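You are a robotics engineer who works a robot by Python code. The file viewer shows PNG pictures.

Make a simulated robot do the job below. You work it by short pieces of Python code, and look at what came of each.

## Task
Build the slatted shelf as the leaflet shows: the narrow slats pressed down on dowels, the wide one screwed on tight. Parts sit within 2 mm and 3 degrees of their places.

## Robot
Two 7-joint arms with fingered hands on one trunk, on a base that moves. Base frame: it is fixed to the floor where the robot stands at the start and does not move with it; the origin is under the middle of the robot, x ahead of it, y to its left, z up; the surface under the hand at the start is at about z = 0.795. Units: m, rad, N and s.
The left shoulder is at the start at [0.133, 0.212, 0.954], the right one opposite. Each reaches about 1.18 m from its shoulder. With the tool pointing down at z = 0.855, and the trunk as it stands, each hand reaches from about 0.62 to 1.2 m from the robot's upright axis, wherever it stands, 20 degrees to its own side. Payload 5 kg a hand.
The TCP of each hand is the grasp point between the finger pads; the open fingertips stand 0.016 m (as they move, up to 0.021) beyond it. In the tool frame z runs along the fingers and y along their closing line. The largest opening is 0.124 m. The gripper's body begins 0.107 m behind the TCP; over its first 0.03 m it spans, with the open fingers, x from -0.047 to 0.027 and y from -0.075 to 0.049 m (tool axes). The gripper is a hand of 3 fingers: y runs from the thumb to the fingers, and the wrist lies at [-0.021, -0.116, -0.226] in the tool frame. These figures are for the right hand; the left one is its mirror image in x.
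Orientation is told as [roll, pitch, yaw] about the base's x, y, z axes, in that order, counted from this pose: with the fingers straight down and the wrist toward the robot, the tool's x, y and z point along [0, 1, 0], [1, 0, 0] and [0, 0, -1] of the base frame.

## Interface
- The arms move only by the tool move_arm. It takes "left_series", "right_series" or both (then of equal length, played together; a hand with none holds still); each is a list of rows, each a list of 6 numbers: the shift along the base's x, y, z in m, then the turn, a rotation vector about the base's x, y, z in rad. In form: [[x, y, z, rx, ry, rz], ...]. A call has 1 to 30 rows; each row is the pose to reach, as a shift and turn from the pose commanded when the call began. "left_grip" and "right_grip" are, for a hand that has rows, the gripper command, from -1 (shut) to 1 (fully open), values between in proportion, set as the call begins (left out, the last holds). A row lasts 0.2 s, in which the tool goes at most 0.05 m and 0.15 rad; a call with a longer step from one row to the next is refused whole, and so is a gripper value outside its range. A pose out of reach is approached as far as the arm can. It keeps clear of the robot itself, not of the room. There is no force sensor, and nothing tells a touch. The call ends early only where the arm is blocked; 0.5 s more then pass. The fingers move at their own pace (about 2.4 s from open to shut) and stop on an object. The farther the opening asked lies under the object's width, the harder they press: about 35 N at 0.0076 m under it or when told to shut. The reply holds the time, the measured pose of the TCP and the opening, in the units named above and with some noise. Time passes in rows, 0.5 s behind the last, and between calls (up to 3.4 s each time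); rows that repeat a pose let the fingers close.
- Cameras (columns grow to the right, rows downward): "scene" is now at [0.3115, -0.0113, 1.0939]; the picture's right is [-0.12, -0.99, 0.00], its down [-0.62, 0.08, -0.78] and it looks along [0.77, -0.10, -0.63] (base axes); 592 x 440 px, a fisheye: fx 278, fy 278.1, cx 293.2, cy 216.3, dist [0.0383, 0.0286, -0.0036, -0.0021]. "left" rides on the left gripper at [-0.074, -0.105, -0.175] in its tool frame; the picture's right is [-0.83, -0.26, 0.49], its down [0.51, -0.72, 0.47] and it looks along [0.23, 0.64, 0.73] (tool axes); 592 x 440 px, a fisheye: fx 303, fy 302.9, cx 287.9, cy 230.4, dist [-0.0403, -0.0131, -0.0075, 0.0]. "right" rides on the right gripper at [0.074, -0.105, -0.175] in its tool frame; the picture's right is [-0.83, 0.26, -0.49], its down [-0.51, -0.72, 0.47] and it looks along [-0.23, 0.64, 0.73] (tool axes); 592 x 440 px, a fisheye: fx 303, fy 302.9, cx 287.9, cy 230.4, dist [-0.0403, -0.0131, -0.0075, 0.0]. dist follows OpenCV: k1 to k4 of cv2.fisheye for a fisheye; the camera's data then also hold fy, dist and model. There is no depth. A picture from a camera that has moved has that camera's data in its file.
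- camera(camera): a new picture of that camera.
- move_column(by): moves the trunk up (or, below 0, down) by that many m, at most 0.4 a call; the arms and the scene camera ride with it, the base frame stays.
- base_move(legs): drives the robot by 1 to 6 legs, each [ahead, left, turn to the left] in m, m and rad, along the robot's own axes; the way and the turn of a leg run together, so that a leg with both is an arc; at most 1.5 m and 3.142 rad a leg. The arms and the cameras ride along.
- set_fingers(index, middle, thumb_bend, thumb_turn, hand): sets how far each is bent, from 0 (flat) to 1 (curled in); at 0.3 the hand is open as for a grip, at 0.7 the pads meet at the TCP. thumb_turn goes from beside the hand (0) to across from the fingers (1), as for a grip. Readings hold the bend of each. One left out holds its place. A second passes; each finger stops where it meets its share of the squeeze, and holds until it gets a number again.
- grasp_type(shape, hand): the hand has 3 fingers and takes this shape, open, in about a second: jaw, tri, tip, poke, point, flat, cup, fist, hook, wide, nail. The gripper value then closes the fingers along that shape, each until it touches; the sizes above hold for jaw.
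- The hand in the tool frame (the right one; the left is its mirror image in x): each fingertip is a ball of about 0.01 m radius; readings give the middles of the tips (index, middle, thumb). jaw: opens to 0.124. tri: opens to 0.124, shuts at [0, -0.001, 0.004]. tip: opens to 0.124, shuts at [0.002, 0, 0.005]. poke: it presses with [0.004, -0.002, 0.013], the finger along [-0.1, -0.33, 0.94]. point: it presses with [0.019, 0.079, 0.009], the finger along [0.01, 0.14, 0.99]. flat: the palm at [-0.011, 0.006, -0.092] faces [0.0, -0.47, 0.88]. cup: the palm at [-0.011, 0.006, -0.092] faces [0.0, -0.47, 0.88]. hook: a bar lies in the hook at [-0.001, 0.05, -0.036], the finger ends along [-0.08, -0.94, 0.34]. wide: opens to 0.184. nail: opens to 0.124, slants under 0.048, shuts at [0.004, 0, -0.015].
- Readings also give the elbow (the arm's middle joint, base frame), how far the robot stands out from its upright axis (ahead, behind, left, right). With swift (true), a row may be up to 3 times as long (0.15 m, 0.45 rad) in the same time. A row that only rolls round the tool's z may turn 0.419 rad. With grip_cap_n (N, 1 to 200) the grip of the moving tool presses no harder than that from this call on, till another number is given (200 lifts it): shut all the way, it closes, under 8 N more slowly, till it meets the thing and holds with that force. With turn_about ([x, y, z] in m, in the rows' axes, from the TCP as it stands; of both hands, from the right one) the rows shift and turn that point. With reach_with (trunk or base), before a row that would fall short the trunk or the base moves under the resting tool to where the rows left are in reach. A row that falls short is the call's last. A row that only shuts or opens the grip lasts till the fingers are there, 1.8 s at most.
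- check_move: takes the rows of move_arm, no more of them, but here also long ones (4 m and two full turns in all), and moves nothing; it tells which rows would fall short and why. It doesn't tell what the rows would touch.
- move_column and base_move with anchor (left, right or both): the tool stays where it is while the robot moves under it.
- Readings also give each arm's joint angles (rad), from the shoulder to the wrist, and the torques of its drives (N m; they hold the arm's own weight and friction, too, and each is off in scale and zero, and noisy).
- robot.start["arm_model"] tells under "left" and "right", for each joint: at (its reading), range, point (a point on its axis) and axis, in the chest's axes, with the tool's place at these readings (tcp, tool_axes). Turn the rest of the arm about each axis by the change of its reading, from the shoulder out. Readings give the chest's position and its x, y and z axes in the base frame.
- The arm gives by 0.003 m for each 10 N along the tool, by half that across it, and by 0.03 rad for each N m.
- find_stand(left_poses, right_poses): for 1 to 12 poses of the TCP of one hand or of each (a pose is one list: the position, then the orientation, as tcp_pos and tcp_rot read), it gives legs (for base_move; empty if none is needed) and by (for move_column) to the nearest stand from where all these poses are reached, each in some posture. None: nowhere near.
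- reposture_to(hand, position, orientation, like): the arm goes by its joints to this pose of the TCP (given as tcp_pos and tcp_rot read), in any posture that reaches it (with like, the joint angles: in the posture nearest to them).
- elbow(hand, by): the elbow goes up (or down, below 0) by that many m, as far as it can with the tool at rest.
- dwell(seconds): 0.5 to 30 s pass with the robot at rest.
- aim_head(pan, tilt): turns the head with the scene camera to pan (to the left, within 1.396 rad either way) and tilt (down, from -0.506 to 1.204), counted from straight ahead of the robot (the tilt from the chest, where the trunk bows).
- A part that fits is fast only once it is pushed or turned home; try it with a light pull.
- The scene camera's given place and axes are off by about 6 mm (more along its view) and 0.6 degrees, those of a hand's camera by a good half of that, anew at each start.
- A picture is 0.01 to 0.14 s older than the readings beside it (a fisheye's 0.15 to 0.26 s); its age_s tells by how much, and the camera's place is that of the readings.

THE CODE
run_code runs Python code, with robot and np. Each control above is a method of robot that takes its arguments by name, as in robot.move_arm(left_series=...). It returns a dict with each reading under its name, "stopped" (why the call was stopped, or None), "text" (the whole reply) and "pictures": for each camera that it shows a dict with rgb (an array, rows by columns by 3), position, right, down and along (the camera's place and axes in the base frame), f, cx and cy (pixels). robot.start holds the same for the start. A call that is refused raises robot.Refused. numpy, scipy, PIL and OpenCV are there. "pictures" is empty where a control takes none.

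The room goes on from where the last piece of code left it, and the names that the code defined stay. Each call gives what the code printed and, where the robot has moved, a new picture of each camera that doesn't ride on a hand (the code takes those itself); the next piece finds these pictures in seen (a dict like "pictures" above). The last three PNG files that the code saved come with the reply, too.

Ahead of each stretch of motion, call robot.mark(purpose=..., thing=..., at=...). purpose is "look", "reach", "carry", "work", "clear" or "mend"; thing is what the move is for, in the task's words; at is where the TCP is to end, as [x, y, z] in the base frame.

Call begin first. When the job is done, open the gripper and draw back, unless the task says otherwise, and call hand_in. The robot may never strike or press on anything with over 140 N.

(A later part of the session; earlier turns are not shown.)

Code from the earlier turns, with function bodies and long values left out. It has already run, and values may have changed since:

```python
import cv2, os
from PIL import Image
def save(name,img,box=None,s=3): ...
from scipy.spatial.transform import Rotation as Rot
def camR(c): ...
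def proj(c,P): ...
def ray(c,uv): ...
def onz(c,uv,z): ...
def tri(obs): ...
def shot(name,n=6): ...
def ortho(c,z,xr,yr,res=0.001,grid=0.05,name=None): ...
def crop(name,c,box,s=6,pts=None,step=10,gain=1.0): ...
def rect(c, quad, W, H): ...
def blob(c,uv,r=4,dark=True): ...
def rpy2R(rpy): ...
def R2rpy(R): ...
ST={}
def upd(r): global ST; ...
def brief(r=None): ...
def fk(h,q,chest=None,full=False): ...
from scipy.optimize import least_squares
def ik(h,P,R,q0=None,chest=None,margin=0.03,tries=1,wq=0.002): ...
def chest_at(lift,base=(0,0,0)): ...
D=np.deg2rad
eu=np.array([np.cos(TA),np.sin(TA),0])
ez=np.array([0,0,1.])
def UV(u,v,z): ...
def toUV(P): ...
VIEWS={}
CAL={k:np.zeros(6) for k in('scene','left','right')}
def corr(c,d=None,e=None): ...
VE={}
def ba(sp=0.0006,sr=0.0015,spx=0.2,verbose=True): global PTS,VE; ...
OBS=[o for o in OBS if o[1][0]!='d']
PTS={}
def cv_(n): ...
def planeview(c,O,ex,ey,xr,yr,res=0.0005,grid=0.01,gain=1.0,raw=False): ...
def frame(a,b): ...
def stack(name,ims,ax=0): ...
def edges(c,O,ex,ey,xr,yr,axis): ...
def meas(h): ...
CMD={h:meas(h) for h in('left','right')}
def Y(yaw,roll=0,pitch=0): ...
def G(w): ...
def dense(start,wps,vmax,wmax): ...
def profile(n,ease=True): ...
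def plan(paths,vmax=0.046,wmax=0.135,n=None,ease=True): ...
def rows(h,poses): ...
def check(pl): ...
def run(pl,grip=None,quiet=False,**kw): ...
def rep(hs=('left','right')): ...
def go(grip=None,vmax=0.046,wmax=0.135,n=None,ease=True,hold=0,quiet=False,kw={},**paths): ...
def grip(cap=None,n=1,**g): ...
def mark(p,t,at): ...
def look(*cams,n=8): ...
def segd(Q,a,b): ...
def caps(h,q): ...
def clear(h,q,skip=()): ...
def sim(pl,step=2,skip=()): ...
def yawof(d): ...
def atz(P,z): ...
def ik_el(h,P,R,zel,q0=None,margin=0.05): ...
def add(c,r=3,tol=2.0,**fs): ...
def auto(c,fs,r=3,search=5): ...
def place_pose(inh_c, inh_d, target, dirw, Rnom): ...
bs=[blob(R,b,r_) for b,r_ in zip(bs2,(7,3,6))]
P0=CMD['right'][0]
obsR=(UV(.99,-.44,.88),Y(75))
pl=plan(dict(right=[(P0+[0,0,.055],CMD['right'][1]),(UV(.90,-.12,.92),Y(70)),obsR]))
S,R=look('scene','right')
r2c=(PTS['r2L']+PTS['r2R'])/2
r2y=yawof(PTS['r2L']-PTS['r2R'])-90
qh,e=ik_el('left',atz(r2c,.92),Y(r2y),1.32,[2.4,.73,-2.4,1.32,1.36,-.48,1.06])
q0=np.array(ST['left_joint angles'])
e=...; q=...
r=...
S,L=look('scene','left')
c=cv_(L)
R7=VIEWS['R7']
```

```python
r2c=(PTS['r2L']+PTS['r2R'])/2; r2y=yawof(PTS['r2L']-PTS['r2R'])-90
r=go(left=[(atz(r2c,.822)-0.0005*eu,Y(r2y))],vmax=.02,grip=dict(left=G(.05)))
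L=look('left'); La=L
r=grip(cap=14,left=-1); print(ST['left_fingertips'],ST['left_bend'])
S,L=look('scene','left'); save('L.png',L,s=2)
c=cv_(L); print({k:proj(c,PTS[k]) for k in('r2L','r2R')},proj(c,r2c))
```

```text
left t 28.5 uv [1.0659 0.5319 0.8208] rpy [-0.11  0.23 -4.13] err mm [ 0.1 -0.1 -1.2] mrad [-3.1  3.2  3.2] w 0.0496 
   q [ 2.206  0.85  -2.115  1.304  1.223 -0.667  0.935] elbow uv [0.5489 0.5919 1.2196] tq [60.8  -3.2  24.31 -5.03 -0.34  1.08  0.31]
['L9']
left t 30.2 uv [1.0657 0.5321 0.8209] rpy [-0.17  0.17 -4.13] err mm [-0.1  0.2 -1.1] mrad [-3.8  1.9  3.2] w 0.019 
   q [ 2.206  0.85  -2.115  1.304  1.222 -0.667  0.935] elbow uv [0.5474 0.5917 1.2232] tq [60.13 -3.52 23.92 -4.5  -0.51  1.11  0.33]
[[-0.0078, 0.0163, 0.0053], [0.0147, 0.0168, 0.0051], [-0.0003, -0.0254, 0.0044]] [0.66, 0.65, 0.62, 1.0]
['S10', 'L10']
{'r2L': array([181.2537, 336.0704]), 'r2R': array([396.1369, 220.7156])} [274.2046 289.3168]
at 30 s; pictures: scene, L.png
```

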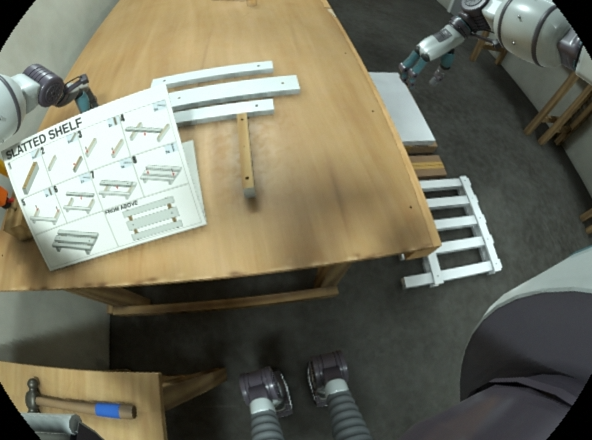

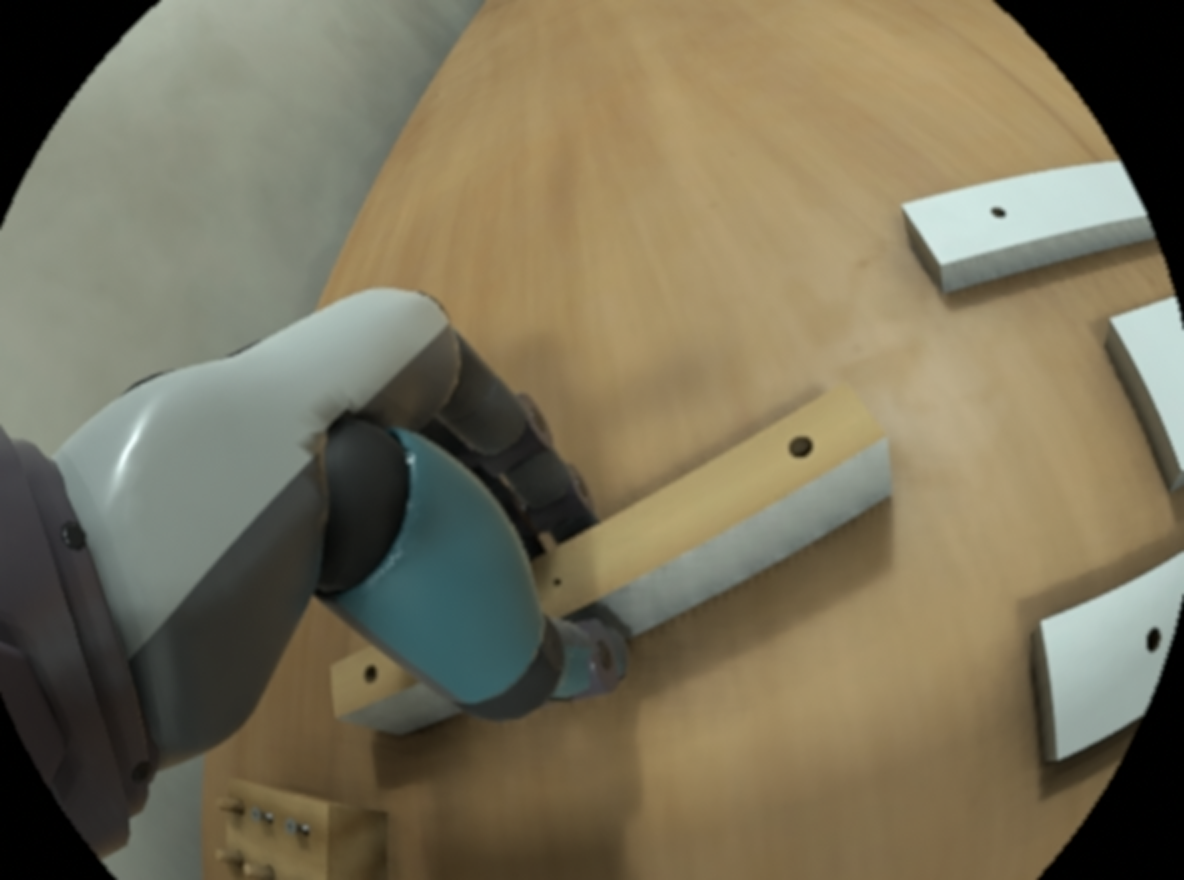

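```python
auto(La,['r2R','r2L'],r=6,search=3); auto(La,['n2L','n1L'],r=5,search=3)
ba(verbose=False); print(CAL)
c=cv_(L); bs=[blob(L,(400,223.3),7),blob(L,(278.3,290.7),3),blob(L,(185,336.7),6)]
Q=np.array([onz(c,b,0.835) for b in bs]); print(bs,toUV(Q),np.linalg.norm(Q[0]-Q[2]))
P,Rm=meas('left'); inh=(Q-P)@Rm; print(inh)
ZR=0.8348
def shelf():
    global sa,sb,SC
    sa=PTS['aF']-PTS['aN']; sa[2]=0; sa/=np.linalg.norm(sa); sb=np.cross(ez,sa); SC=atz((PTS['aF']+PTS['aN'])/2-0.1551*sb,ZR)
shelf(); print(yawof(sa),toUV(SC))
Pt,Rt=place_pose((inh[0]+inh[2])/2,inh[2]-inh[0],SC-0.1551*sb,sa,Y(-110)); print(toUV(Pt),np.rad2deg(R2rpy(Rt)))
P0=CMD['left'][0]
pl=plan(dict(left=[(P0+[0,0,.09],CMD['left'][1]),(UV(1.06,.42,1.0),Y(-20)),(UV(1.03,.1,1.03),Y(-55)),(UV(.9,-.2,.95),Y(-100)),(Pt+[0,0,.04],Rt),(Pt+[0,0,.008],Rt)])); print(len(pl['left'])); sim(pl); check(pl)
```

```text
r2R [395.9 221. ] [4.24 1.59] dog 34.5
r2L [181.1 336.3] [4.88 0.3 ] dog 29.5
n2L [496.6 104.7] [2.13 1.41] dog 92.0
n1L [575.1 319.1] [ 0.71 -0.04] dog 72.5
{'scene': array([ 0.0017,  0.0024,  0.0012,  0.0043,  0.0039, -0.0024]), 'left': array([-0.0041, -0.0013,  0.005 ,  0.001 ,  0.0062, -0.0075]), 'right': array([ 0.0048,  0.0019, -0.0021, -0.0037, -0.0007, -0.0017])}
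[array([400.2326, 223.2812]), array([277.9994, 290.5994]), array([184.9429, 336.3473])] [[1.0916 0.4452 0.835 ]
 [1.0654 0.5304 0.835 ]
 [1.0391 0.6147 0.835 ]] 0.1774538151558272
[[-0.0907 -0.002  -0.0138]
 [-0.0016 -0.0008 -0.0141]
 [ 0.0867  0.0001 -0.0144]]
-19.783765336170585 [ 0.8466 -0.0949  0.8348]
[ 0.8546 -0.2507  0.8207] [   0.        0.     -109.1213]
25
left ['80 fore/le', '142 fore/le', '156 thumb/le', '139 thumb/le', '121 thumb/le', '109 thumb/le', '132 thumb/le', '181 thumb/le', '182 fore/le', '169 fore/le', '147 fore/le', '112 fore/le', '105 fore/le'] 
  q [ 2.0275  0.0744 -1.8036  1.4982  1.7106 -0.7027 -0.3101] elbow [0.7275 0.2715 1.1616]
every row is in reach
left fingertips at the last pose, as now bent (base frame): [[0.686, -0.565, 0.824], [0.707, -0.574, 0.824], [0.707, -0.529, 0.825]]
at 30 s; pictures: scene
```

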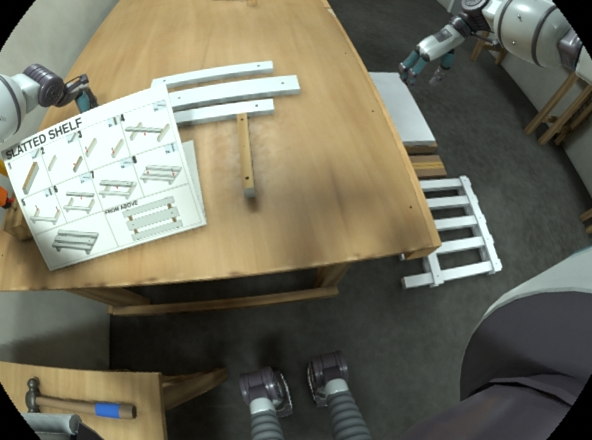

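```python
DIST=[('r1near','r1far','rail'),('r2L','r2R','rail'),('aN','aF','rail'),('n1L','n1R','slat'),('n2L','n2R','slat'),('wL','wR','slat')]
LEVEL={'rail':['r1near','r1far','r2L','r2R','aN','aF','aM','r1mid','r2M'],'slat':['n1L','n1R','n2L','n2R','wL','wR'],'tab':['dot%d'%i for i in range(8)]}
FS={k:1.0 for k in CAL}; PAR={}
def corr(c,d=None,e=None,fs=None):
    d=CAL[c['cam']] if d is None else d
    if e is not None: d=d+e
    R=camR(c); U,_,Vt=np.linalg.svd(R); R=U@Vt
    R2=R@Rot.from_rotvec(d[3:]).as_matrix(); o=dict(c)
    o['position']=c['position']+R@d[:3]; o['right'],o['down'],o['along']=R2.T
    s=FS[c['cam']] if fs is None else fs; o['f']=c['f']*s; o['fy']=c['fy']*s
    return o
def ba(sp=0.0005,sr=0.0015,spx=0.15,sf=1e-5,verbose=True):
    global PTS,VE
    cnt={}
    for v,f,b in OBS: cnt[f]=cnt.get(f,0)+1
    obs=[o for o in OBS if cnt[o[1]]>1]
    fs=sorted({o[1] for o in obs}); vs=sorted({o[0] for o in obs}); cs=['scene','left','right']
    X0=[PTS[f] if f in PTS else tri([(corr(VIEWS[v]),b) for v,g,b in obs if g==f])[0] for f in fs]
    x0=np.r_[np.concatenate([CAL[k] for k in cs]),np.zeros(3),[.18,.31,.835,.813,.795],np.ravel([VE.get(v,np.zeros(6)) for v in vs]),np.ravel(X0)]
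    byv={v:([fs.index(o[1]) for o in obs if o[0]==v],np.array([o[2] for o in obs if o[0]==v])) for v in vs}
    pri=np.r_[[.004,.004,.007,.008,.008,.008],[.0025,.0025,.004,.005,.005,.005],[.0025,.0025,.004,.005,.005,.005],[sf]*3]
    N=26; M=N+6*len(vs)
    ds=[(fs.index(a),fs.index(b),21+(k=='slat')) for a,b,k in DIST if a in fs and b in fs]
    lv=[(fs.index(a),23+i) for i,k in enumerate(('rail','slat','tab')) for a in LEVEL[k] if a in fs]
    def vres(x,i):
        v=vs[i]; k=cs.index(VIEWS[v]['cam']); c=corr(VIEWS[v],x[6*k:6*k+6],x[N+6*i:N+6*i+6],1+x[18+k]); return (proj(c,x[M:].reshape(-1,3)[byv[v][0]])-byv[v][1]).ravel()/spx
    def rest(x):
        X=x[M:].reshape(-1,3)
        return np.r_[x[:21]/pri,(x[N:M].reshape(-1,6)/np.array([sp]*3+[sr]*3)).ravel(),[(np.linalg.norm(X[a]-X[b])-x[k])/1e-4 for a,b,k in ds],[(X[a,2]-x[k])/1.5e-4 for a,k in lv]]
    f=lambda x:np.r_[np.concatenate([vres(x,i) for i in range(len(vs))]),rest(x)]
    def jac(x):
        Js=[]; h=1e-6
        for i,v in enumerate(vs):
            r0=vres(x,i); J=np.zeros((len(r0),len(x))); k=cs.index(VIEWS[v]['cam'])
            for j in range(6):
                y=x.copy(); y[6*k+j]+=h; J[:,6*k+j]=J[:,N+6*i+j]=(vres(y,i)-r0)/h
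            y=x.copy(); y[18+k]+=h; J[:,18+k]=(vres(y,i)-r0)/h
            for j in range(3):
                y=x.copy(); y[M+j::3]+=h; d=(vres(y,i)-r0)/h
                for m,p in enumerate(byv[v][0]): J[2*m:2*m+2,M+3*p+j]=d[2*m:2*m+2]
            Js.append(J)
        r0=rest(x); J=np.zeros((len(r0),len(x)))
        for j in range(len(x)):
            y=x.copy(); y[j]+=h; J[:,j]=(rest(y)-r0)/h
        return np.vstack(Js+[J])
    s=least_squares(f,x0,jac,loss='soft_l1',f_scale=2,x_scale=0.001,max_nfev=30)
    x=s.x; sd=np.sqrt(np.diag(np.linalg.inv(s.jac.T@s.jac)))
    for i,k in enumerate(cs): CAL[k]=x[6*i:6*i+6]; FS[k]=1+x[18+i]
    VE={v:x[N+6*i:N+6+6*i] for i,v in enumerate(vs)}
    PTS.update({f_:x[M+3*i:M+3+3*i] for i,f_ in enumerate(fs)})
    PAR.update(zip(('rail','slat','zr','zs','zt'),x[21:26]))
    print('cost %.1f'%s.cost,x[21:26],np.round(sd[21:26]*1e3,2))
    if verbose:
        for i,k in enumerate(cs): print(k,np.round(CAL[k]*1000,1),'+-',np.round(sd[6*i:6*i+6]*1000,1),'f %.4f %.4f'%(FS[k],sd[18+i]))
    if verbose==True:
        for i,v in enumerate(vs): o=vres(x,i); print(v,len(o)//2,'rms %.2f max %.2f'%(np.sqrt(np.mean(o**2))*spx,np.abs(o).max()*spx),np.round(VE[v]*1000,1))
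ba(sf=0.01,verbose=2); ba()
```

```text
cost 84.6 [0.1804 0.3107 0.8336 0.8116 0.7939] [0.27 0.42 1.56 1.58 1.58]
scene [ 1.8  0.9  1.   2.1  4.4 -2.5] +- [1.  1.2 1.9 1.2 1.2 1.3] f 0.9997 0.0020
left [-3.6 -1.2  4.   0.7  5.6 -7.6] +- [1.2 1.1 1.6 1.2 1.5 1.4] f 1.0004 0.0012
right [ 4.6  2.2 -1.2 -3.8 -0.3 -2. ] +- [1.  0.8 1.3 1.2 1.3 1.2] f 0.9984 0.0009
cost 86.2 [0.1804 0.3106 0.8337 0.8118 0.7941] [0.25 0.32 1.55 1.57 1.56]
scene [ 2.   0.7  1.   2.2  4.  -2.7] +- [1.  1.1 1.5 1.1 1.2 1.3] f 1.0000 0.0000
left [-3.5 -1.6  4.4  0.6  5.3 -7.3] +- [1.2 1.  1.4 1.2 1.3 1.3] f 1.0000 0.0000
right [ 5.1  2.2 -1.9 -3.7 -1.  -1.9] +- [0.9 0.8 1.3 1.2 1.2 1.2] f 1.0000 0.0000
L0 4 rms 0.05 max 0.07 [ 0.1 -0.1 -0.1  0.6  0.4  0.4]
L1 10 rms 0.09 max 0.18 [ 0.1  0.1 -0.1  0.   1.1  0.7]
L2 9 rms 0.11 max 0.22 [ 0.2 -0.3  0.3  0.  -1.  -1.1]
L8 5 rms 0.08 max 0.14 [ 0.4  0.5  0.5  0.   1.7 -1. ]
L9 4 rms 0.05 max 0.08 [-1.8 -0.3 -0.6 -0.7 -1.7  0.4]
R0 12 rms 0.09 max 0.23 [-0.7 -0.4  0.2  0.7  0.1 -1.3]
R1 12 rms 0.13 max 0.55 [ 0.3  0.5 -0.6 -1.3 -0.8  0.1]
R2 11 rms 0.09 max 0.17 [ 0.5  0.  -0.1 -0.4  1.1  0.1]
R3 4 rms 0.11 max 0.20 [ 0.7  0.6 -0.5 -2.6  0.7  7. ]
R6 3 rms 0.04 max 0.06 [-0.1  0.   1.   0.6 -0.6 -0.5]
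R7 4 rms 0.09 max 0.14 [-0.6 -0.7  0.1  2.6 -0.5 -1.6]
S0 5 rms 0.30 max 0.91 [-0.  -0.   0.2 -0.7 -0.4  0.5]
S1 6 rms 0.13 max 0.30 [ 0.1  0.3 -0.2  0.1  0.5 -1. ]
S2 10 rms 0.09 max 0.20 [ 0.1 -0.1  0.   1.1 -0.  -0.1]
S3 8 rms 0.08 max 0.15 [-0.1 -0.2  0.1 -0.1  0.1  0.4]
S7 7 rms 0.06 max 0.15 [-0.1  0.  -0.1  0.   0.   0.1]
S8 7 rms 0.07 max 0.15 [-0.   0.   0.  -0.2 -0.2  0. ]
at 30 s; pictures: none, as the robot has not moved
```

```python
Ln=look('left')
for c in(La,L,Ln): print(c['name'],blob(c,(498.8,106),5),blob(c,(576,319),5),blob(c,(400,223),7),c['position'],c['along'],c['right'],c['age_s'])
r=robot.camera(camera='left'); print(r['text'],r['taken'])
for h in('left','right'):
    P,Rm=fk(h,ST[h+'_joint angles']); Pm,Rr=meas(h); print(h,P-Pm,Rot.from_matrix(Rm@Rr.T).as_rotvec())
```

```text
['L11']
L9 [498.7099 106.0815] [575.7715 319.249 ] [400.0934 222.4788] [1.0786 0.0278 0.9957] [ 0.654   0.1805 -0.7347] [-0.3245 -0.8103 -0.4879] 0.233
L10 [498.8693 105.8513] [576.2081 319.4076] [400.2326 223.2812] [1.0785 0.028  0.9957] [ 0.654   0.1805 -0.7346] [-0.3242 -0.8105 -0.4878] 0.237
L11 [498.8675 105.8507] [576.2075 319.4081] [400.2315 223.2848] [1.0785 0.028  0.9957] [ 0.654   0.1805 -0.7346] [-0.3242 -0.8105 -0.4878] 0.237
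taken 
left [-0.0003 -0.0006  0.0013] [ 0.0015 -0.0009 -0.0025]
right [ 0.0007 -0.0003  0.0007] [ 0.     -0.001   0.0026]
at 30 s; pictures: none, as the robot has not moved
```

```python
ZR=PAR['zr']; shelf(); print(yawof(sa),toUV(SC))
c=corr(L,None,VE['L9']); Q=np.array([onz(c,b,ZR) for b in bs]); print(np.linalg.norm(Q[0]-Q[2]))
P,Rm=meas('left'); inh=(Q-P)@Rm; print(inh)
Pt,Rt=place_pose((inh[0]+inh[2])/2,inh[2]-inh[0],SC-0.1553*sb,sa,Y(-110)); print(toUV(Pt),np.rad2deg(R2rpy(Rt)))
mark('carry','second rail',Pt)
r=go(left=[(P0+[0,0,.09],CMD['left'][1]),(UV(1.06,.42,1.0),Y(-20)),(UV(1.03,.1,1.03),Y(-55)),(UV(.9,-.2,.95),Y(-100)),(Pt+[0,0,.04],Rt),(Pt+[0,0,.006],Rt)],hold=1)
S,L,R=look('scene','left','right'); save('L.png',L,s=2); save('S.png',S,s=2); save('R.png',R,s=2)
print(ST['left_fingertips'])
```

```text
-19.865923847708604 [ 0.8468 -0.0953  0.8337]
0.1812622723940063
[[-0.0901 -0.     -0.0125]
 [ 0.0008  0.0012 -0.0128]
 [ 0.0911  0.0021 -0.0131]]
[ 0.852  -0.2495  0.8209] [   0.        0.     -109.1895]
left t 35.9 uv [ 0.8502 -0.2498  0.8277] rpy [  -0.11    0.06 -109.32] err mm [-1.8 -0.3  0.8] mrad [ 0.9  2.  -2.3] w 0.0162 
   q [ 2.032  0.073 -1.813  1.504  1.714 -0.695 -0.305] elbow uv [0.7292 0.2741 1.1676] tq [61.41 -1.56 28.58  0.14  0.6   1.46  0.3 ]
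['S12', 'L12', 'R12']
[[-0.0083, 0.0153, 0.0052], [0.0165, 0.0155, 0.005], [0.0001, -0.0236, 0.004]]
at 36 s; pictures: scene, L.png, S.png, R.png
```

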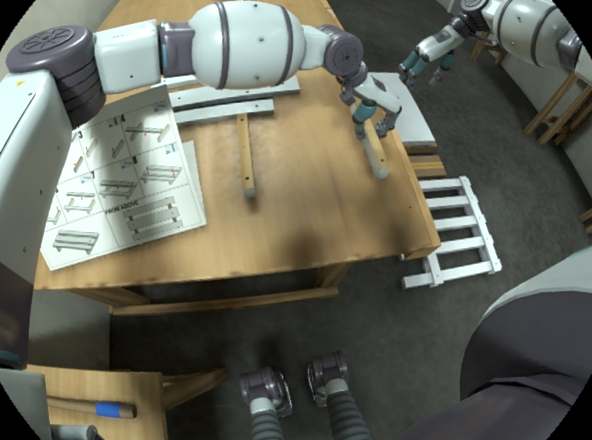

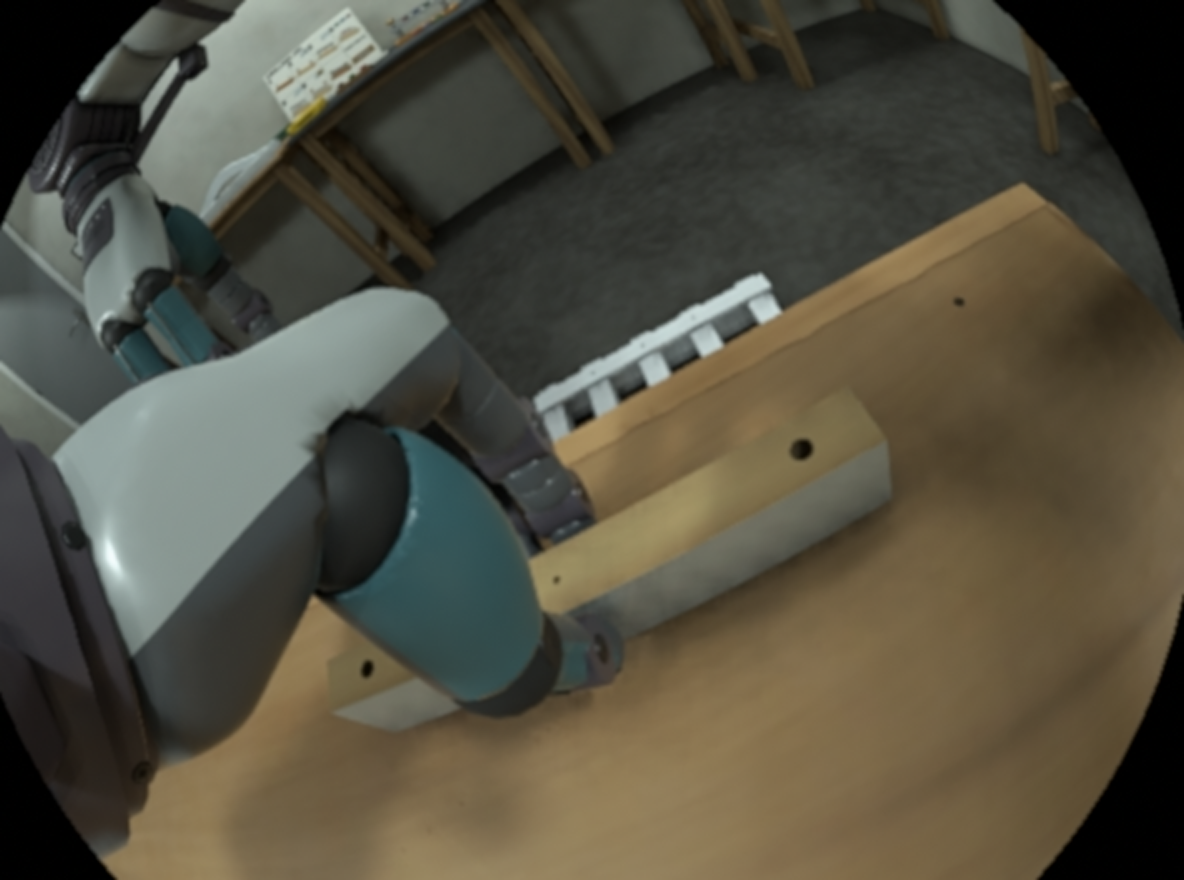

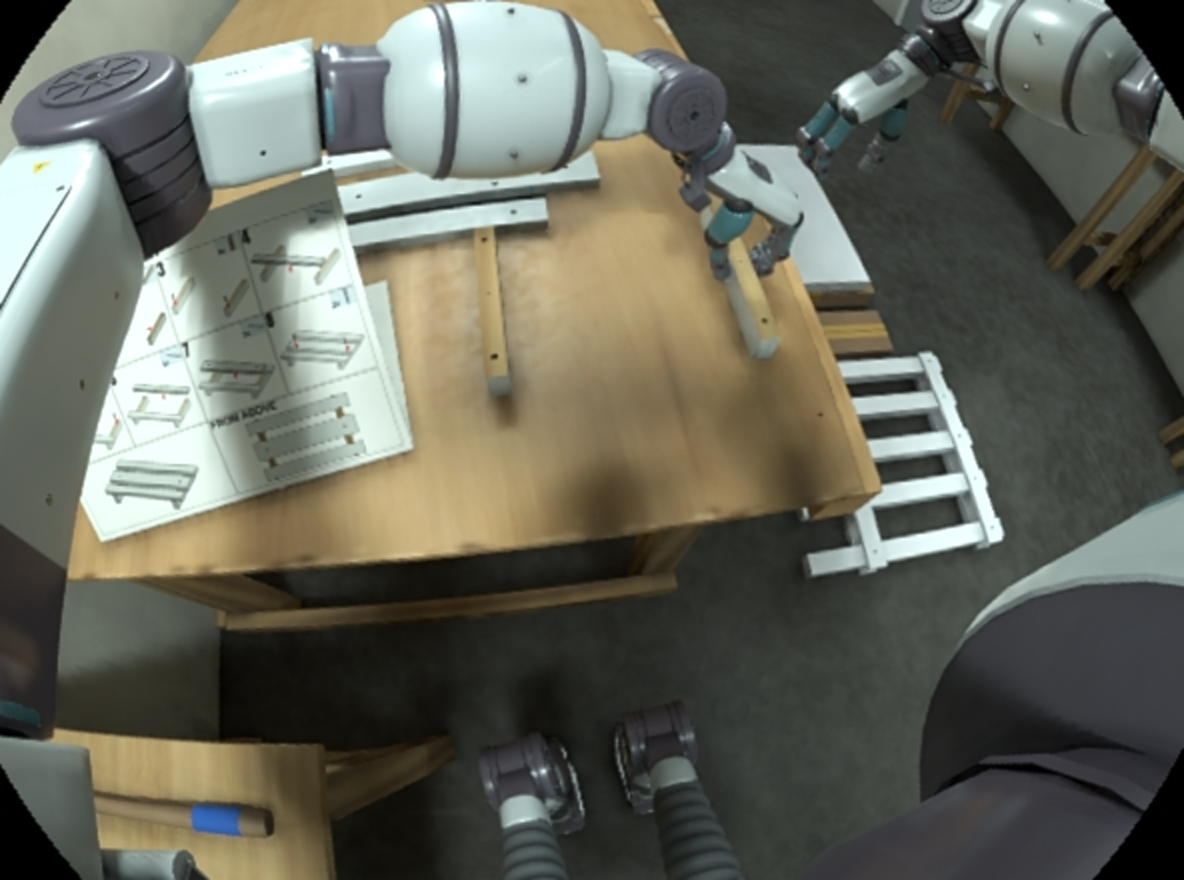

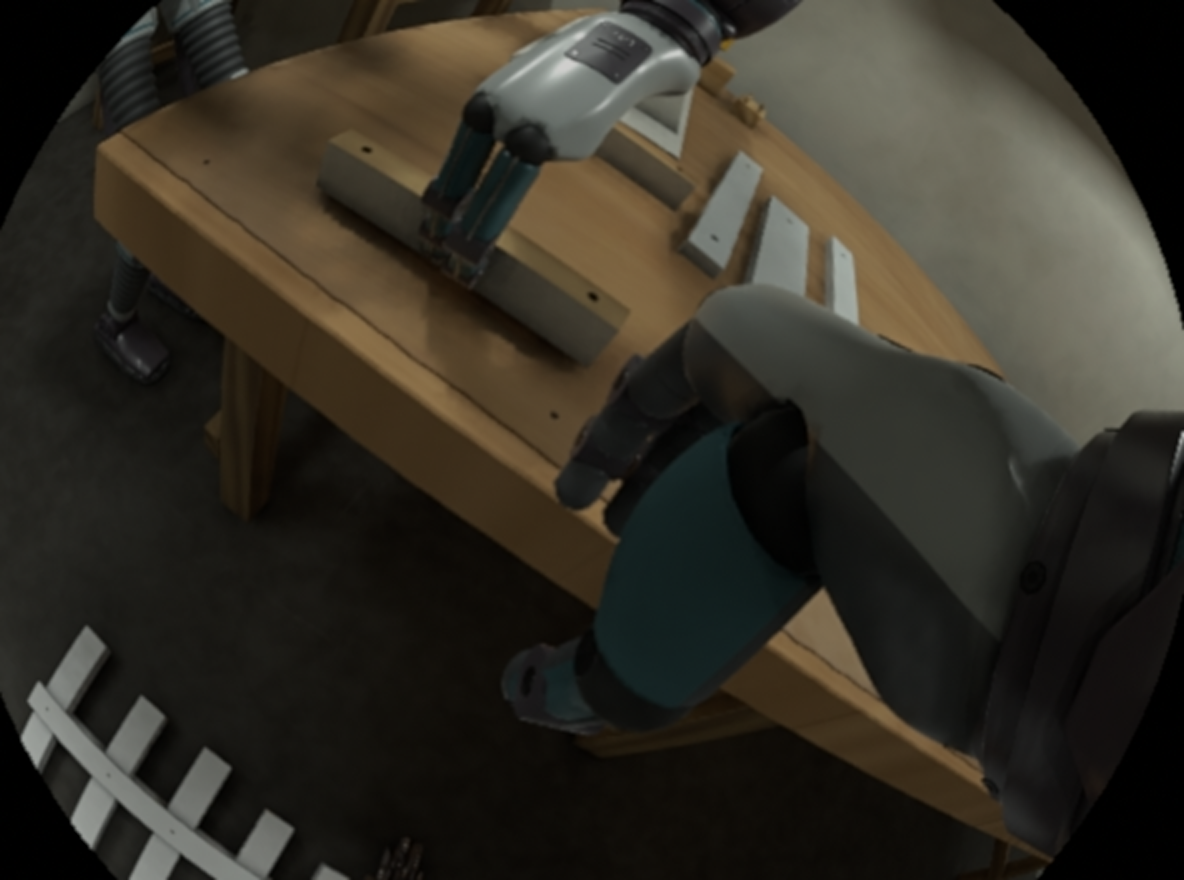

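```python
import inspect
STALE={'R3':5,'R7':5,'L9':3,'L8':3,'L1':2,'R1':2,'S1':2}
def ba(sp=0.0005,sr=0.0012,spx=0.15,sf=1e-5,verbose=True):
    global PTS,VE
    cnt={}
    for v,f,b in OBS: cnt[f]=cnt.get(f,0)+1
    obs=[o for o in OBS if cnt[o[1]]>1]
    fs=sorted({o[1] for o in obs}); vs=sorted({o[0] for o in obs}); cs=['scene','left','right']
    X0=[PTS[f] if f in PTS else tri([(corr(VIEWS[v]),b) for v,g,b in obs if g==f])[0] for f in fs]
    x0=np.r_[np.concatenate([CAL[k] for k in cs]),np.zeros(3),[.18,.31,.835,.813,.795],np.ravel([VE.get(v,np.zeros(6)) for v in vs]),np.ravel(X0)]
    byv={v:([fs.index(o[1]) for o in obs if o[0]==v],np.array([o[2] for o in obs if o[0]==v])) for v in vs}
    pri=np.r_[[.004,.004,.007,.008,.008,.008],[.0025,.0025,.004,.005,.005,.005],[.0025,.0025,.004,.005,.005,.005],[sf]*3]
    N=26; M=N+6*len(vs); vp=np.array([np.array([sp]*3+[sr]*3)*STALE.get(v,0.6 if v[0]=='S' else 1) for v in vs])
    ds=[(fs.index(a),fs.index(b),21+(k=='slat')) for a,b,k in DIST if a in fs and b in fs]
    lv=[(fs.index(a),23+i) for i,k in enumerate(('rail','slat','tab')) for a in LEVEL[k] if a in fs]
    def vres(x,i):
        v=vs[i]; k=cs.index(VIEWS[v]['cam']); c=corr(VIEWS[v],x[6*k:6*k+6],x[N+6*i:N+6*i+6],1+x[18+k]); return (proj(c,x[M:].reshape(-1,3)[byv[v][0]])-byv[v][1]).ravel()/spx
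    def rest(x):
        X=x[M:].reshape(-1,3)
        return np.r_[x[:21]/pri,(x[N:M].reshape(-1,6)/vp).ravel(),[(np.linalg.norm(X[a]-X[b])-x[k])/1e-4 for a,b,k in ds],[(X[a,2]-x[k])/1.5e-4 for a,k in lv]]
    f=lambda x:np.r_[np.concatenate([vres(x,i) for i in range(len(vs))]),rest(x)]
    def jac(x):
        Js=[]; h=1e-6
        for i,v in enumerate(vs):
            r0=vres(x,i); J=np.zeros((len(r0),len(x))); k=cs.index(VIEWS[v]['cam'])
            for j in range(6):
                y=x.copy(); y[6*k+j]+=h; J[:,6*k+j]=J[:,N+6*i+j]=(vres(y,i)-r0)/h
            y=x.copy(); y[18+k]+=h; J[:,18+k]=(vres(y,i)-r0)/h
            for j in range(3):
                y=x.copy(); y[M+j::3]+=h; d=(vres(y,i)-r0)/h
                for m,p in enumerate(byv[v][0]): J[2*m:2*m+2,M+3*p+j]=d[2*m:2*m+2]
            Js.append(J)
        r0=rest(x); J=np.zeros((len(r0),len(x)))
        for j in range(len(x)):
            y=x.copy(); y[j]+=h; J[:,j]=(rest(y)-r0)/h
        return np.vstack(Js+[J])
    s=least_squares(f,x0,jac,loss='soft_l1',f_scale=2,x_scale=0.001,max_nfev=15)
    x=s.x; sd=np.sqrt(np.diag(np.linalg.inv(s.jac.T@s.jac)))
    for i,k in enumerate(cs): CAL[k]=x[6*i:6*i+6]; FS[k]=1+x[18+i]
    VE={v:x[N+6*i:N+6+6*i] for i,v in enumerate(vs)}
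    PTS.update({f_:x[M+3*i:M+3+3*i] for i,f_ in enumerate(fs)})
    PAR.update(zip(('rail','slat','zr','zs','zt'),x[21:26]))
    print('cost %.1f'%s.cost,x[21:26],np.round(sd[21:26]*1e3,2))
    if verbose:
        for i,k in enumerate(cs): print(k,np.round(CAL[k]*1000,1),'+-',np.round(sd[6*i:6*i+6]*1000,1))
        for i,v in enumerate(vs):
            if verbose==True or int(v[1:])>=verbose: o=vres(x,i); print(v,len(o)//2,'rms %.2f max %.2f'%(np.sqrt(np.mean(o**2))*spx,np.abs(o).max()*spx),np.round(VE[v]*1000,1))
add(L,tN=(400.5,224.5,7),tF=(183.3,334.3,6),dot0=(479.3,150.7,4))
add(R,tN=(183.3,74.8,4),tF=(296.6,148.3,4),dot0=(103,80.7),dot1=(277,207.5),n1R=(357.5,119.3),aF=(340.3,84.7))
add(S,tN=(382.3,160.3),aN=(247,178.2),aF=(242,119.7)); auto(S,['n1R','wL','dot0'],search=2)
DIST.append(('tN','tF','rail'))
ba()
ZR=PAR['zr']; shelf()
def toS(P): P=np.asarray(P)-SC; return np.round(1000*np.array([P@sa,P@sb,P[...,2]]).T,2)
print(toS([PTS[k] for k in('aN','aF','tN','tF')]))
```

```text
n1R [256.3 105.4] [-0.06  0.07] dog 15.7
wL [178.7  97.7] [0.14 0.12] dog 23.7
dot0 [409.9 207. ] [-0.19 -0.1 ] dog 12.7
cost 85.2 [0.1804 0.3106 0.8341 0.812  0.7945] [0.23 0.33 1.38 1.38 1.41]
scene [ 2.3  0.4  0.6  1.8  4.  -2.8] +- [0.9 1.1 1.3 1.  1.1 1.1]
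left [-3.1 -1.   3.2  0.8  4.9 -7. ] +- [1.  1.  1.3 1.3 1.4 1.3]
right [ 4.9  2.5 -2.  -3.9 -0.7 -1.9] +- [0.9 0.8 1.1 1.2 1.1 1. ]
L0 4 rms 0.05 max 0.10 [ 0.  -0.2  0.   0.7  0.1  0.2]
L1 10 rms 0.09 max 0.16 [ 0.  -0.1  0.   0.1  1.   0.6]
L12 3 rms 0.05 max 0.08 [-0.   1.5 -1.9 -0.5  0.1  0.9]
L2 9 rms 0.12 max 0.23 [ 0.3 -0.5  0.5  0.3 -1.  -1.3]
L8 5 rms 0.07 max 0.14 [ 0.3  0.2  1.1  0.3  1.7 -1.2]
L9 4 rms 0.05 max 0.08 [-2.  -0.8 -0.1 -0.7 -1.7  0.3]
R0 12 rms 0.08 max 0.21 [-0.5 -0.4  0.   0.9 -0.  -1.2]
R1 12 rms 0.13 max 0.58 [ 0.6  0.6 -1.  -1.  -1.   0.2]
R12 6 rms 0.08 max 0.18 [-0.1  1.5  0.1 -1.4  0.4  0.1]
R2 11 rms 0.09 max 0.17 [ 0.6  0.  -0.2 -0.3  1.   0.1]
R3 4 rms 0.10 max 0.19 [ 0.8  0.1 -0.8 -2.4  0.4  7.4]
R6 3 rms 0.03 max 0.04 [-0.2 -0.3  0.7  0.7 -0.6 -0.6]
R7 4 rms 0.08 max 0.16 [-0.8 -1.5  0.1  2.7 -0.3 -1.8]
S0 5 rms 0.30 max 0.88 [-0.1  0.1  0.1 -0.6 -0.4  0.3]
S1 6 rms 0.12 max 0.26 [ 0.1  0.3 -0.2  0.2  0.4 -1. ]
S12 6 rms 0.09 max 0.18 [ 0.1  0.1 -0.3  0.   0.2 -0.1]
S2 10 rms 0.09 max 0.20 [ 0.  -0.2  0.   0.8  0.  -0. ]
S3 8 rms 0.09 max 0.17 [-0.  -0.1  0.1 -0.1  0.1  0.2]
S7 7 rms 0.06 max 0.16 [-0.   0.  -0.  -0.1  0.1 -0. ]
S8 7 rms 0.07 max 0.14 [-0.   0.   0.1 -0.3 -0.1 -0.1]
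[[ -90.19  155.1    -0.  ]
 [  90.19  155.1     0.09]
 [ -90.69 -150.08    4.58]
 [  89.64 -151.72    8.82]]
at 36 s; pictures: none, as the robot has not moved
```

```python
sv=(dict(STALE),{k:v.copy() for k,v in CAL.items()},dict(VE),dict(PTS))
STALE.update({k:5 for k in('L0','L1','R0','R1','S0','S1','L2','R2')}); STALE['L9']=1
ba()
ZR=PAR['zr']; shelf(); print(toS([PTS[k] for k in('aN','aF','tN','tF')]))
P,Rm=meas('left'); print((np.array([PTS['tN'],PTS['tF']])-P)@Rm)
```

```text
cost 59.4 [0.1799 0.3096 0.8341 0.8123 0.7945] [0.29 0.45 2.03 2.03 2.03]
scene [ 3.2  1.4  1.7  2.1  4.5 -1.9] +- [1.  1.3 1.9 1.2 1.2 1.3]
left [-1.9 -0.8  1.6 -0.2  4.8 -5.7] +- [1.2 1.1 1.6 1.9 2.  1.7]
right [ 2.6  2.5 -1.8 -4.9  0.6 -1.8] +- [1.2 1.2 1.6 1.6 1.5 1.4]
L0 4 rms 0.05 max 0.08 [ 1.4 -0.6  0.8  1.2  0.6 -0.1]
L1 10 rms 0.09 max 0.15 [ 1.7 -0.3  1.6  0.7  1.7  0.1]
L12 3 rms 0.02 max 0.03 [ 0.1  0.2 -0.   0.   0.4 -0. ]
L2 9 rms 0.09 max 0.21 [ 2.7 -1.1  2.7 -0.3 -0.6 -1.1]
L8 5 rms 0.07 max 0.17 [ 1.6  0.9  1.2  1.1  3.2 -1.9]
L9 4 rms 0.04 max 0.06 [-0.7 -0.2 -0.2 -0.2 -0.6 -0. ]
R0 12 rms 0.07 max 0.18 [ 0.5  1.7 -0.3  1.8  0.1 -1.2]
R1 12 rms 0.11 max 0.45 [ 2.2  3.2 -0.7 -0.2 -2.4  1.1]
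R12 6 rms 0.05 max 0.08 [-0.2  0.3  0.1 -1.   0.4  0.1]
R2 11 rms 0.07 max 0.19 [ 3.2  1.   0.5 -1.6 -1.8  0. ]
R3 4 rms 0.05 max 0.06 [ 2.3  0.2 -2.3  0.2 -2.5  9.1]
R6 3 rms 0.02 max 0.04 [-0.  -0.3 -0.   0.6 -0.1 -0.4]
R7 4 rms 0.06 max 0.10 [-1.2 -3.1 -0.1  2.4  0.3 -2. ]
S0 5 rms 0.28 max 0.87 [ 0.6 -0.2 -0.1 -0.3 -0.4  0.8]
S1 6 rms 0.09 max 0.19 [ 0.8  2.6 -0.5  2.5  0.  -1.7]
S12 6 rms 0.07 max 0.14 [ 0.   0.1 -0.2 -0.   0.1 -0. ]
S2 10 rms 0.08 max 0.16 [ 0.  -0.1  0.   0.7  0.  -0.2]
S3 8 rms 0.09 max 0.18 [-0.  -0.1  0.1 -0.2  0.1  0.2]
S7 7 rms 0.06 max 0.14 [-0.   0.   0.  -0.2  0.   0. ]
S8 7 rms 0.07 max 0.14 [-0.   0.   0.1 -0.3 -0.1 -0. ]
[[ -89.96  155.1    -0.01]
 [  89.96  155.1     0.06]
 [ -90.44 -149.16    4.27]
 [  89.46 -150.6     8.68]]
[[-0.0903 -0.0045 -0.0105]
 [ 0.0896 -0.0013 -0.0153]]
at 36 s; pictures: none, as the robot has not moved
```

```python
def rigid2(a0,a1,b0,b1):
    d0=(a1-a0)/np.linalg.norm(a1-a0); d1=(b1-b0)/np.linalg.norm(b1-b0); ax=np.cross(d0,d1)
    Rr=Rot.from_rotvec(ax).as_matrix(); return Rr,(b0+b1)/2-Rr@(a0+a1)/2
def Sx(a,b,z=0): return SC+a*sa+b*sb+z*ez
hs=PAR['slat']/2; bL=0.1551; bR=bL-2*hs
Rr,t=rigid2(PTS['tN'],PTS['tF'],Sx(-.09,bR),Sx(.09,bR))
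P,Rm=meas('left'); Pt=Rr@P+t; Rt=Rr@Rm; print(toUV(Pt),np.rad2deg(R2rpy(Rt)))
r=go(left=[(Pt+[0,0,.003],Rt),(Pt+[0,0,-.0003],Rt)],n=4,hold=1)
S,L,R=look('scene','left','right')
def track(c,old,pairs):
    for new,(o,rr) in pairs.items():
        p=proj(cv_(c),o); g=c['f32'].mean(2); dog=cv2.GaussianBlur(g,(0,0),rr*1.3)-cv2.GaussianBlur(g,(0,0),rr*0.4)
        u,v=np.round(p).astype(int); s=int(rr); w=dog[v-s:v+s+1,u-s:u+s+1]; i,j=np.unravel_index(w.argmax(),w.shape)
        b=blob(c,(u-s+j,v-s+i),rr); print(c['name'],new,np.round(b-p,2),'%.0f'%w.max(),end='; ')
        OBS[:]=[o_ for o_ in OBS if not(o_[0]==c['name'] and o_[1]==new)]; OBS.append((c['name'],new,b))
    print()
def railobs(S,L,R,n,f):
    N_,F_=Sx(-.09,bR),Sx(.09,bR)
    if L: track(L,None,{n:(N_,7),f:(F_,6),'dot0':(PTS['dot0'],4)})
    track(R,None,{n:(N_,4),f:(F_,5),**{k:(PTS[k],3) for k in('dot0','dot1','n1R','aF')}})
    track(S,None,{n:(N_,3),**{k:(PTS[k],3) for k in('dot0','aN','n1R','aF','wL')}})
    DIST.append((n,f,'rail'))
railobs(S,L,R,'t2N','t2F'); ba(verbose=13); ZR=PAR['zr']; shelf(); print(toS([PTS[k] for k in('aN','aF','t2N','t2F')]))
```

```text
[ 0.8506 -0.2544  0.8212] [  -1.5179    0.0769 -108.8649]
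left t 37.3 uv [ 0.8498 -0.2547  0.8228] rpy [  -1.38    0.34 -108.86] err mm [-0.8 -0.3  1.9] mrad [ 4.8 -2.2  0. ] w 0.0162 
   q [ 2.016  0.059 -1.81   1.484  1.726 -0.705 -0.307] elbow uv [0.7264 0.2645 1.1594] tq [60.78 -2.43 28.38  0.15  0.65  1.27  0.26]
['S13', 'L13', 'R13']
L13 t2N [ 1.9  -4.22] 53; L13 t2F [-0.73 -1.7 ] 39; L13 dot0 [ 0.36 -1.71] 27; 
R13 t2N [-1.   -1.16] 19; R13 t2F [-0.62 -1.55] 21; R13 dot0 [ 0.14 -0.54] 11; R13 dot1 [ 0.22 -0.65] 21; R13 n1R [ 0.01 -0.38] 17; R13 aF [ 0.26 -0.75] 4; 
S13 t2N [0.63 0.32] 23; S13 dot0 [-0.02  0.05] 16; S13 aN [-0.08 -0.04] 40; S13 n1R [-0.19 -0.1 ] 12; S13 aF [-0.08 -0.11] 26; S13 wL [0.01 0.07] 18; 
cost 68.0 [0.1799 0.3095 0.8344 0.8124 0.7948] [0.26 0.42 2.01 2.01 2.  ]
scene [ 3.   1.3  1.6  1.9  4.5 -2.2] +- [1.  1.3 1.9 1.2 1.2 1.2]
left [-2.  -0.5  1.8 -0.6  5.4 -5.3] +- [1.2 1.1 1.5 1.9 1.9 1.5]
right [ 2.7  2.  -1.8 -6.   0.4 -2.1] +- [1.2 1.2 1.6 1.3 1.3 1.3]
L13 3 rms 0.05 max 0.07 [ 0.2  0.6  1.1 -0.3  0.6  0.7]
R13 6 rms 0.09 max 0.21 [-0.   0.1 -0.  -0.9 -0.  -0.1]
S13 6 rms 0.06 max 0.13 [ 0.   0.   0.1 -0.1  0.1  0.1]
[[ -89.94  155.1     0.01]
 [  89.94  155.1     0.09]
 [ -91.56 -155.31    0.56]
 [  88.37 -154.97    1.06]]
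at 37 s; pictures: scene
```

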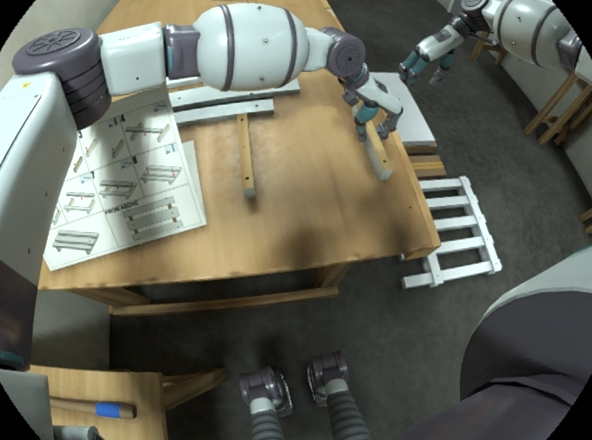

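```python
def boxedges(O,ex,ey,ezz,hx,hy,z0,z1):
    E=[]
    t=np.linspace(-1,1,25)[:,None]
    for z in(z0,z1):
        for s in(-1,1):
            E.append(O+t*hx*ex+s*hy*ey+z*ezz); E.append(O+s*hx*ex+t*hy*ey+z*ezz)
    for s in(-1,1):
        for s2 in(-1,1): E.append(O+s*hx*ex+s2*hy*ey+((z0+z1)/2+t*(z1-z0)/2)*ezz)
    return E
def overlay(name,c,box,lines,s=6,gain=1.3,pts=None):
    im=crop(None,c,box,s,gain=gain,pts=None if pts is None else proj(c,np.array(pts))); ov=im.copy()
    for l in lines:
        uv=(proj(c,l)-np.array(box[:2])+.5)*s-.5
        cv2.polylines(ov,[np.round(uv*16).astype(np.int32)],False,(0,255,0),1,cv2.LINE_AA,4)
    im=cv2.addWeighted(im,.45,ov,.55,0)
    if name: Image.fromarray(im).save(name)
    return im
O=(PTS['t2N']+PTS['t2F'])/2; ex=PTS['t2F']-PTS['t2N']; ex/=np.linalg.norm(ex); ey=np.cross(ez,ex)
E=boxedges(O,ex,ey,np.cross(ex,ey),.115,.0125,-.04,0)
overlay('a.png',cv_(L),(150,180,460,380),E,s=5); overlay('b.png',cv_(R),(150,55,330,200),E,s=7,gain=2)
```

```text
at 37 s; pictures: a.png, b.png
```

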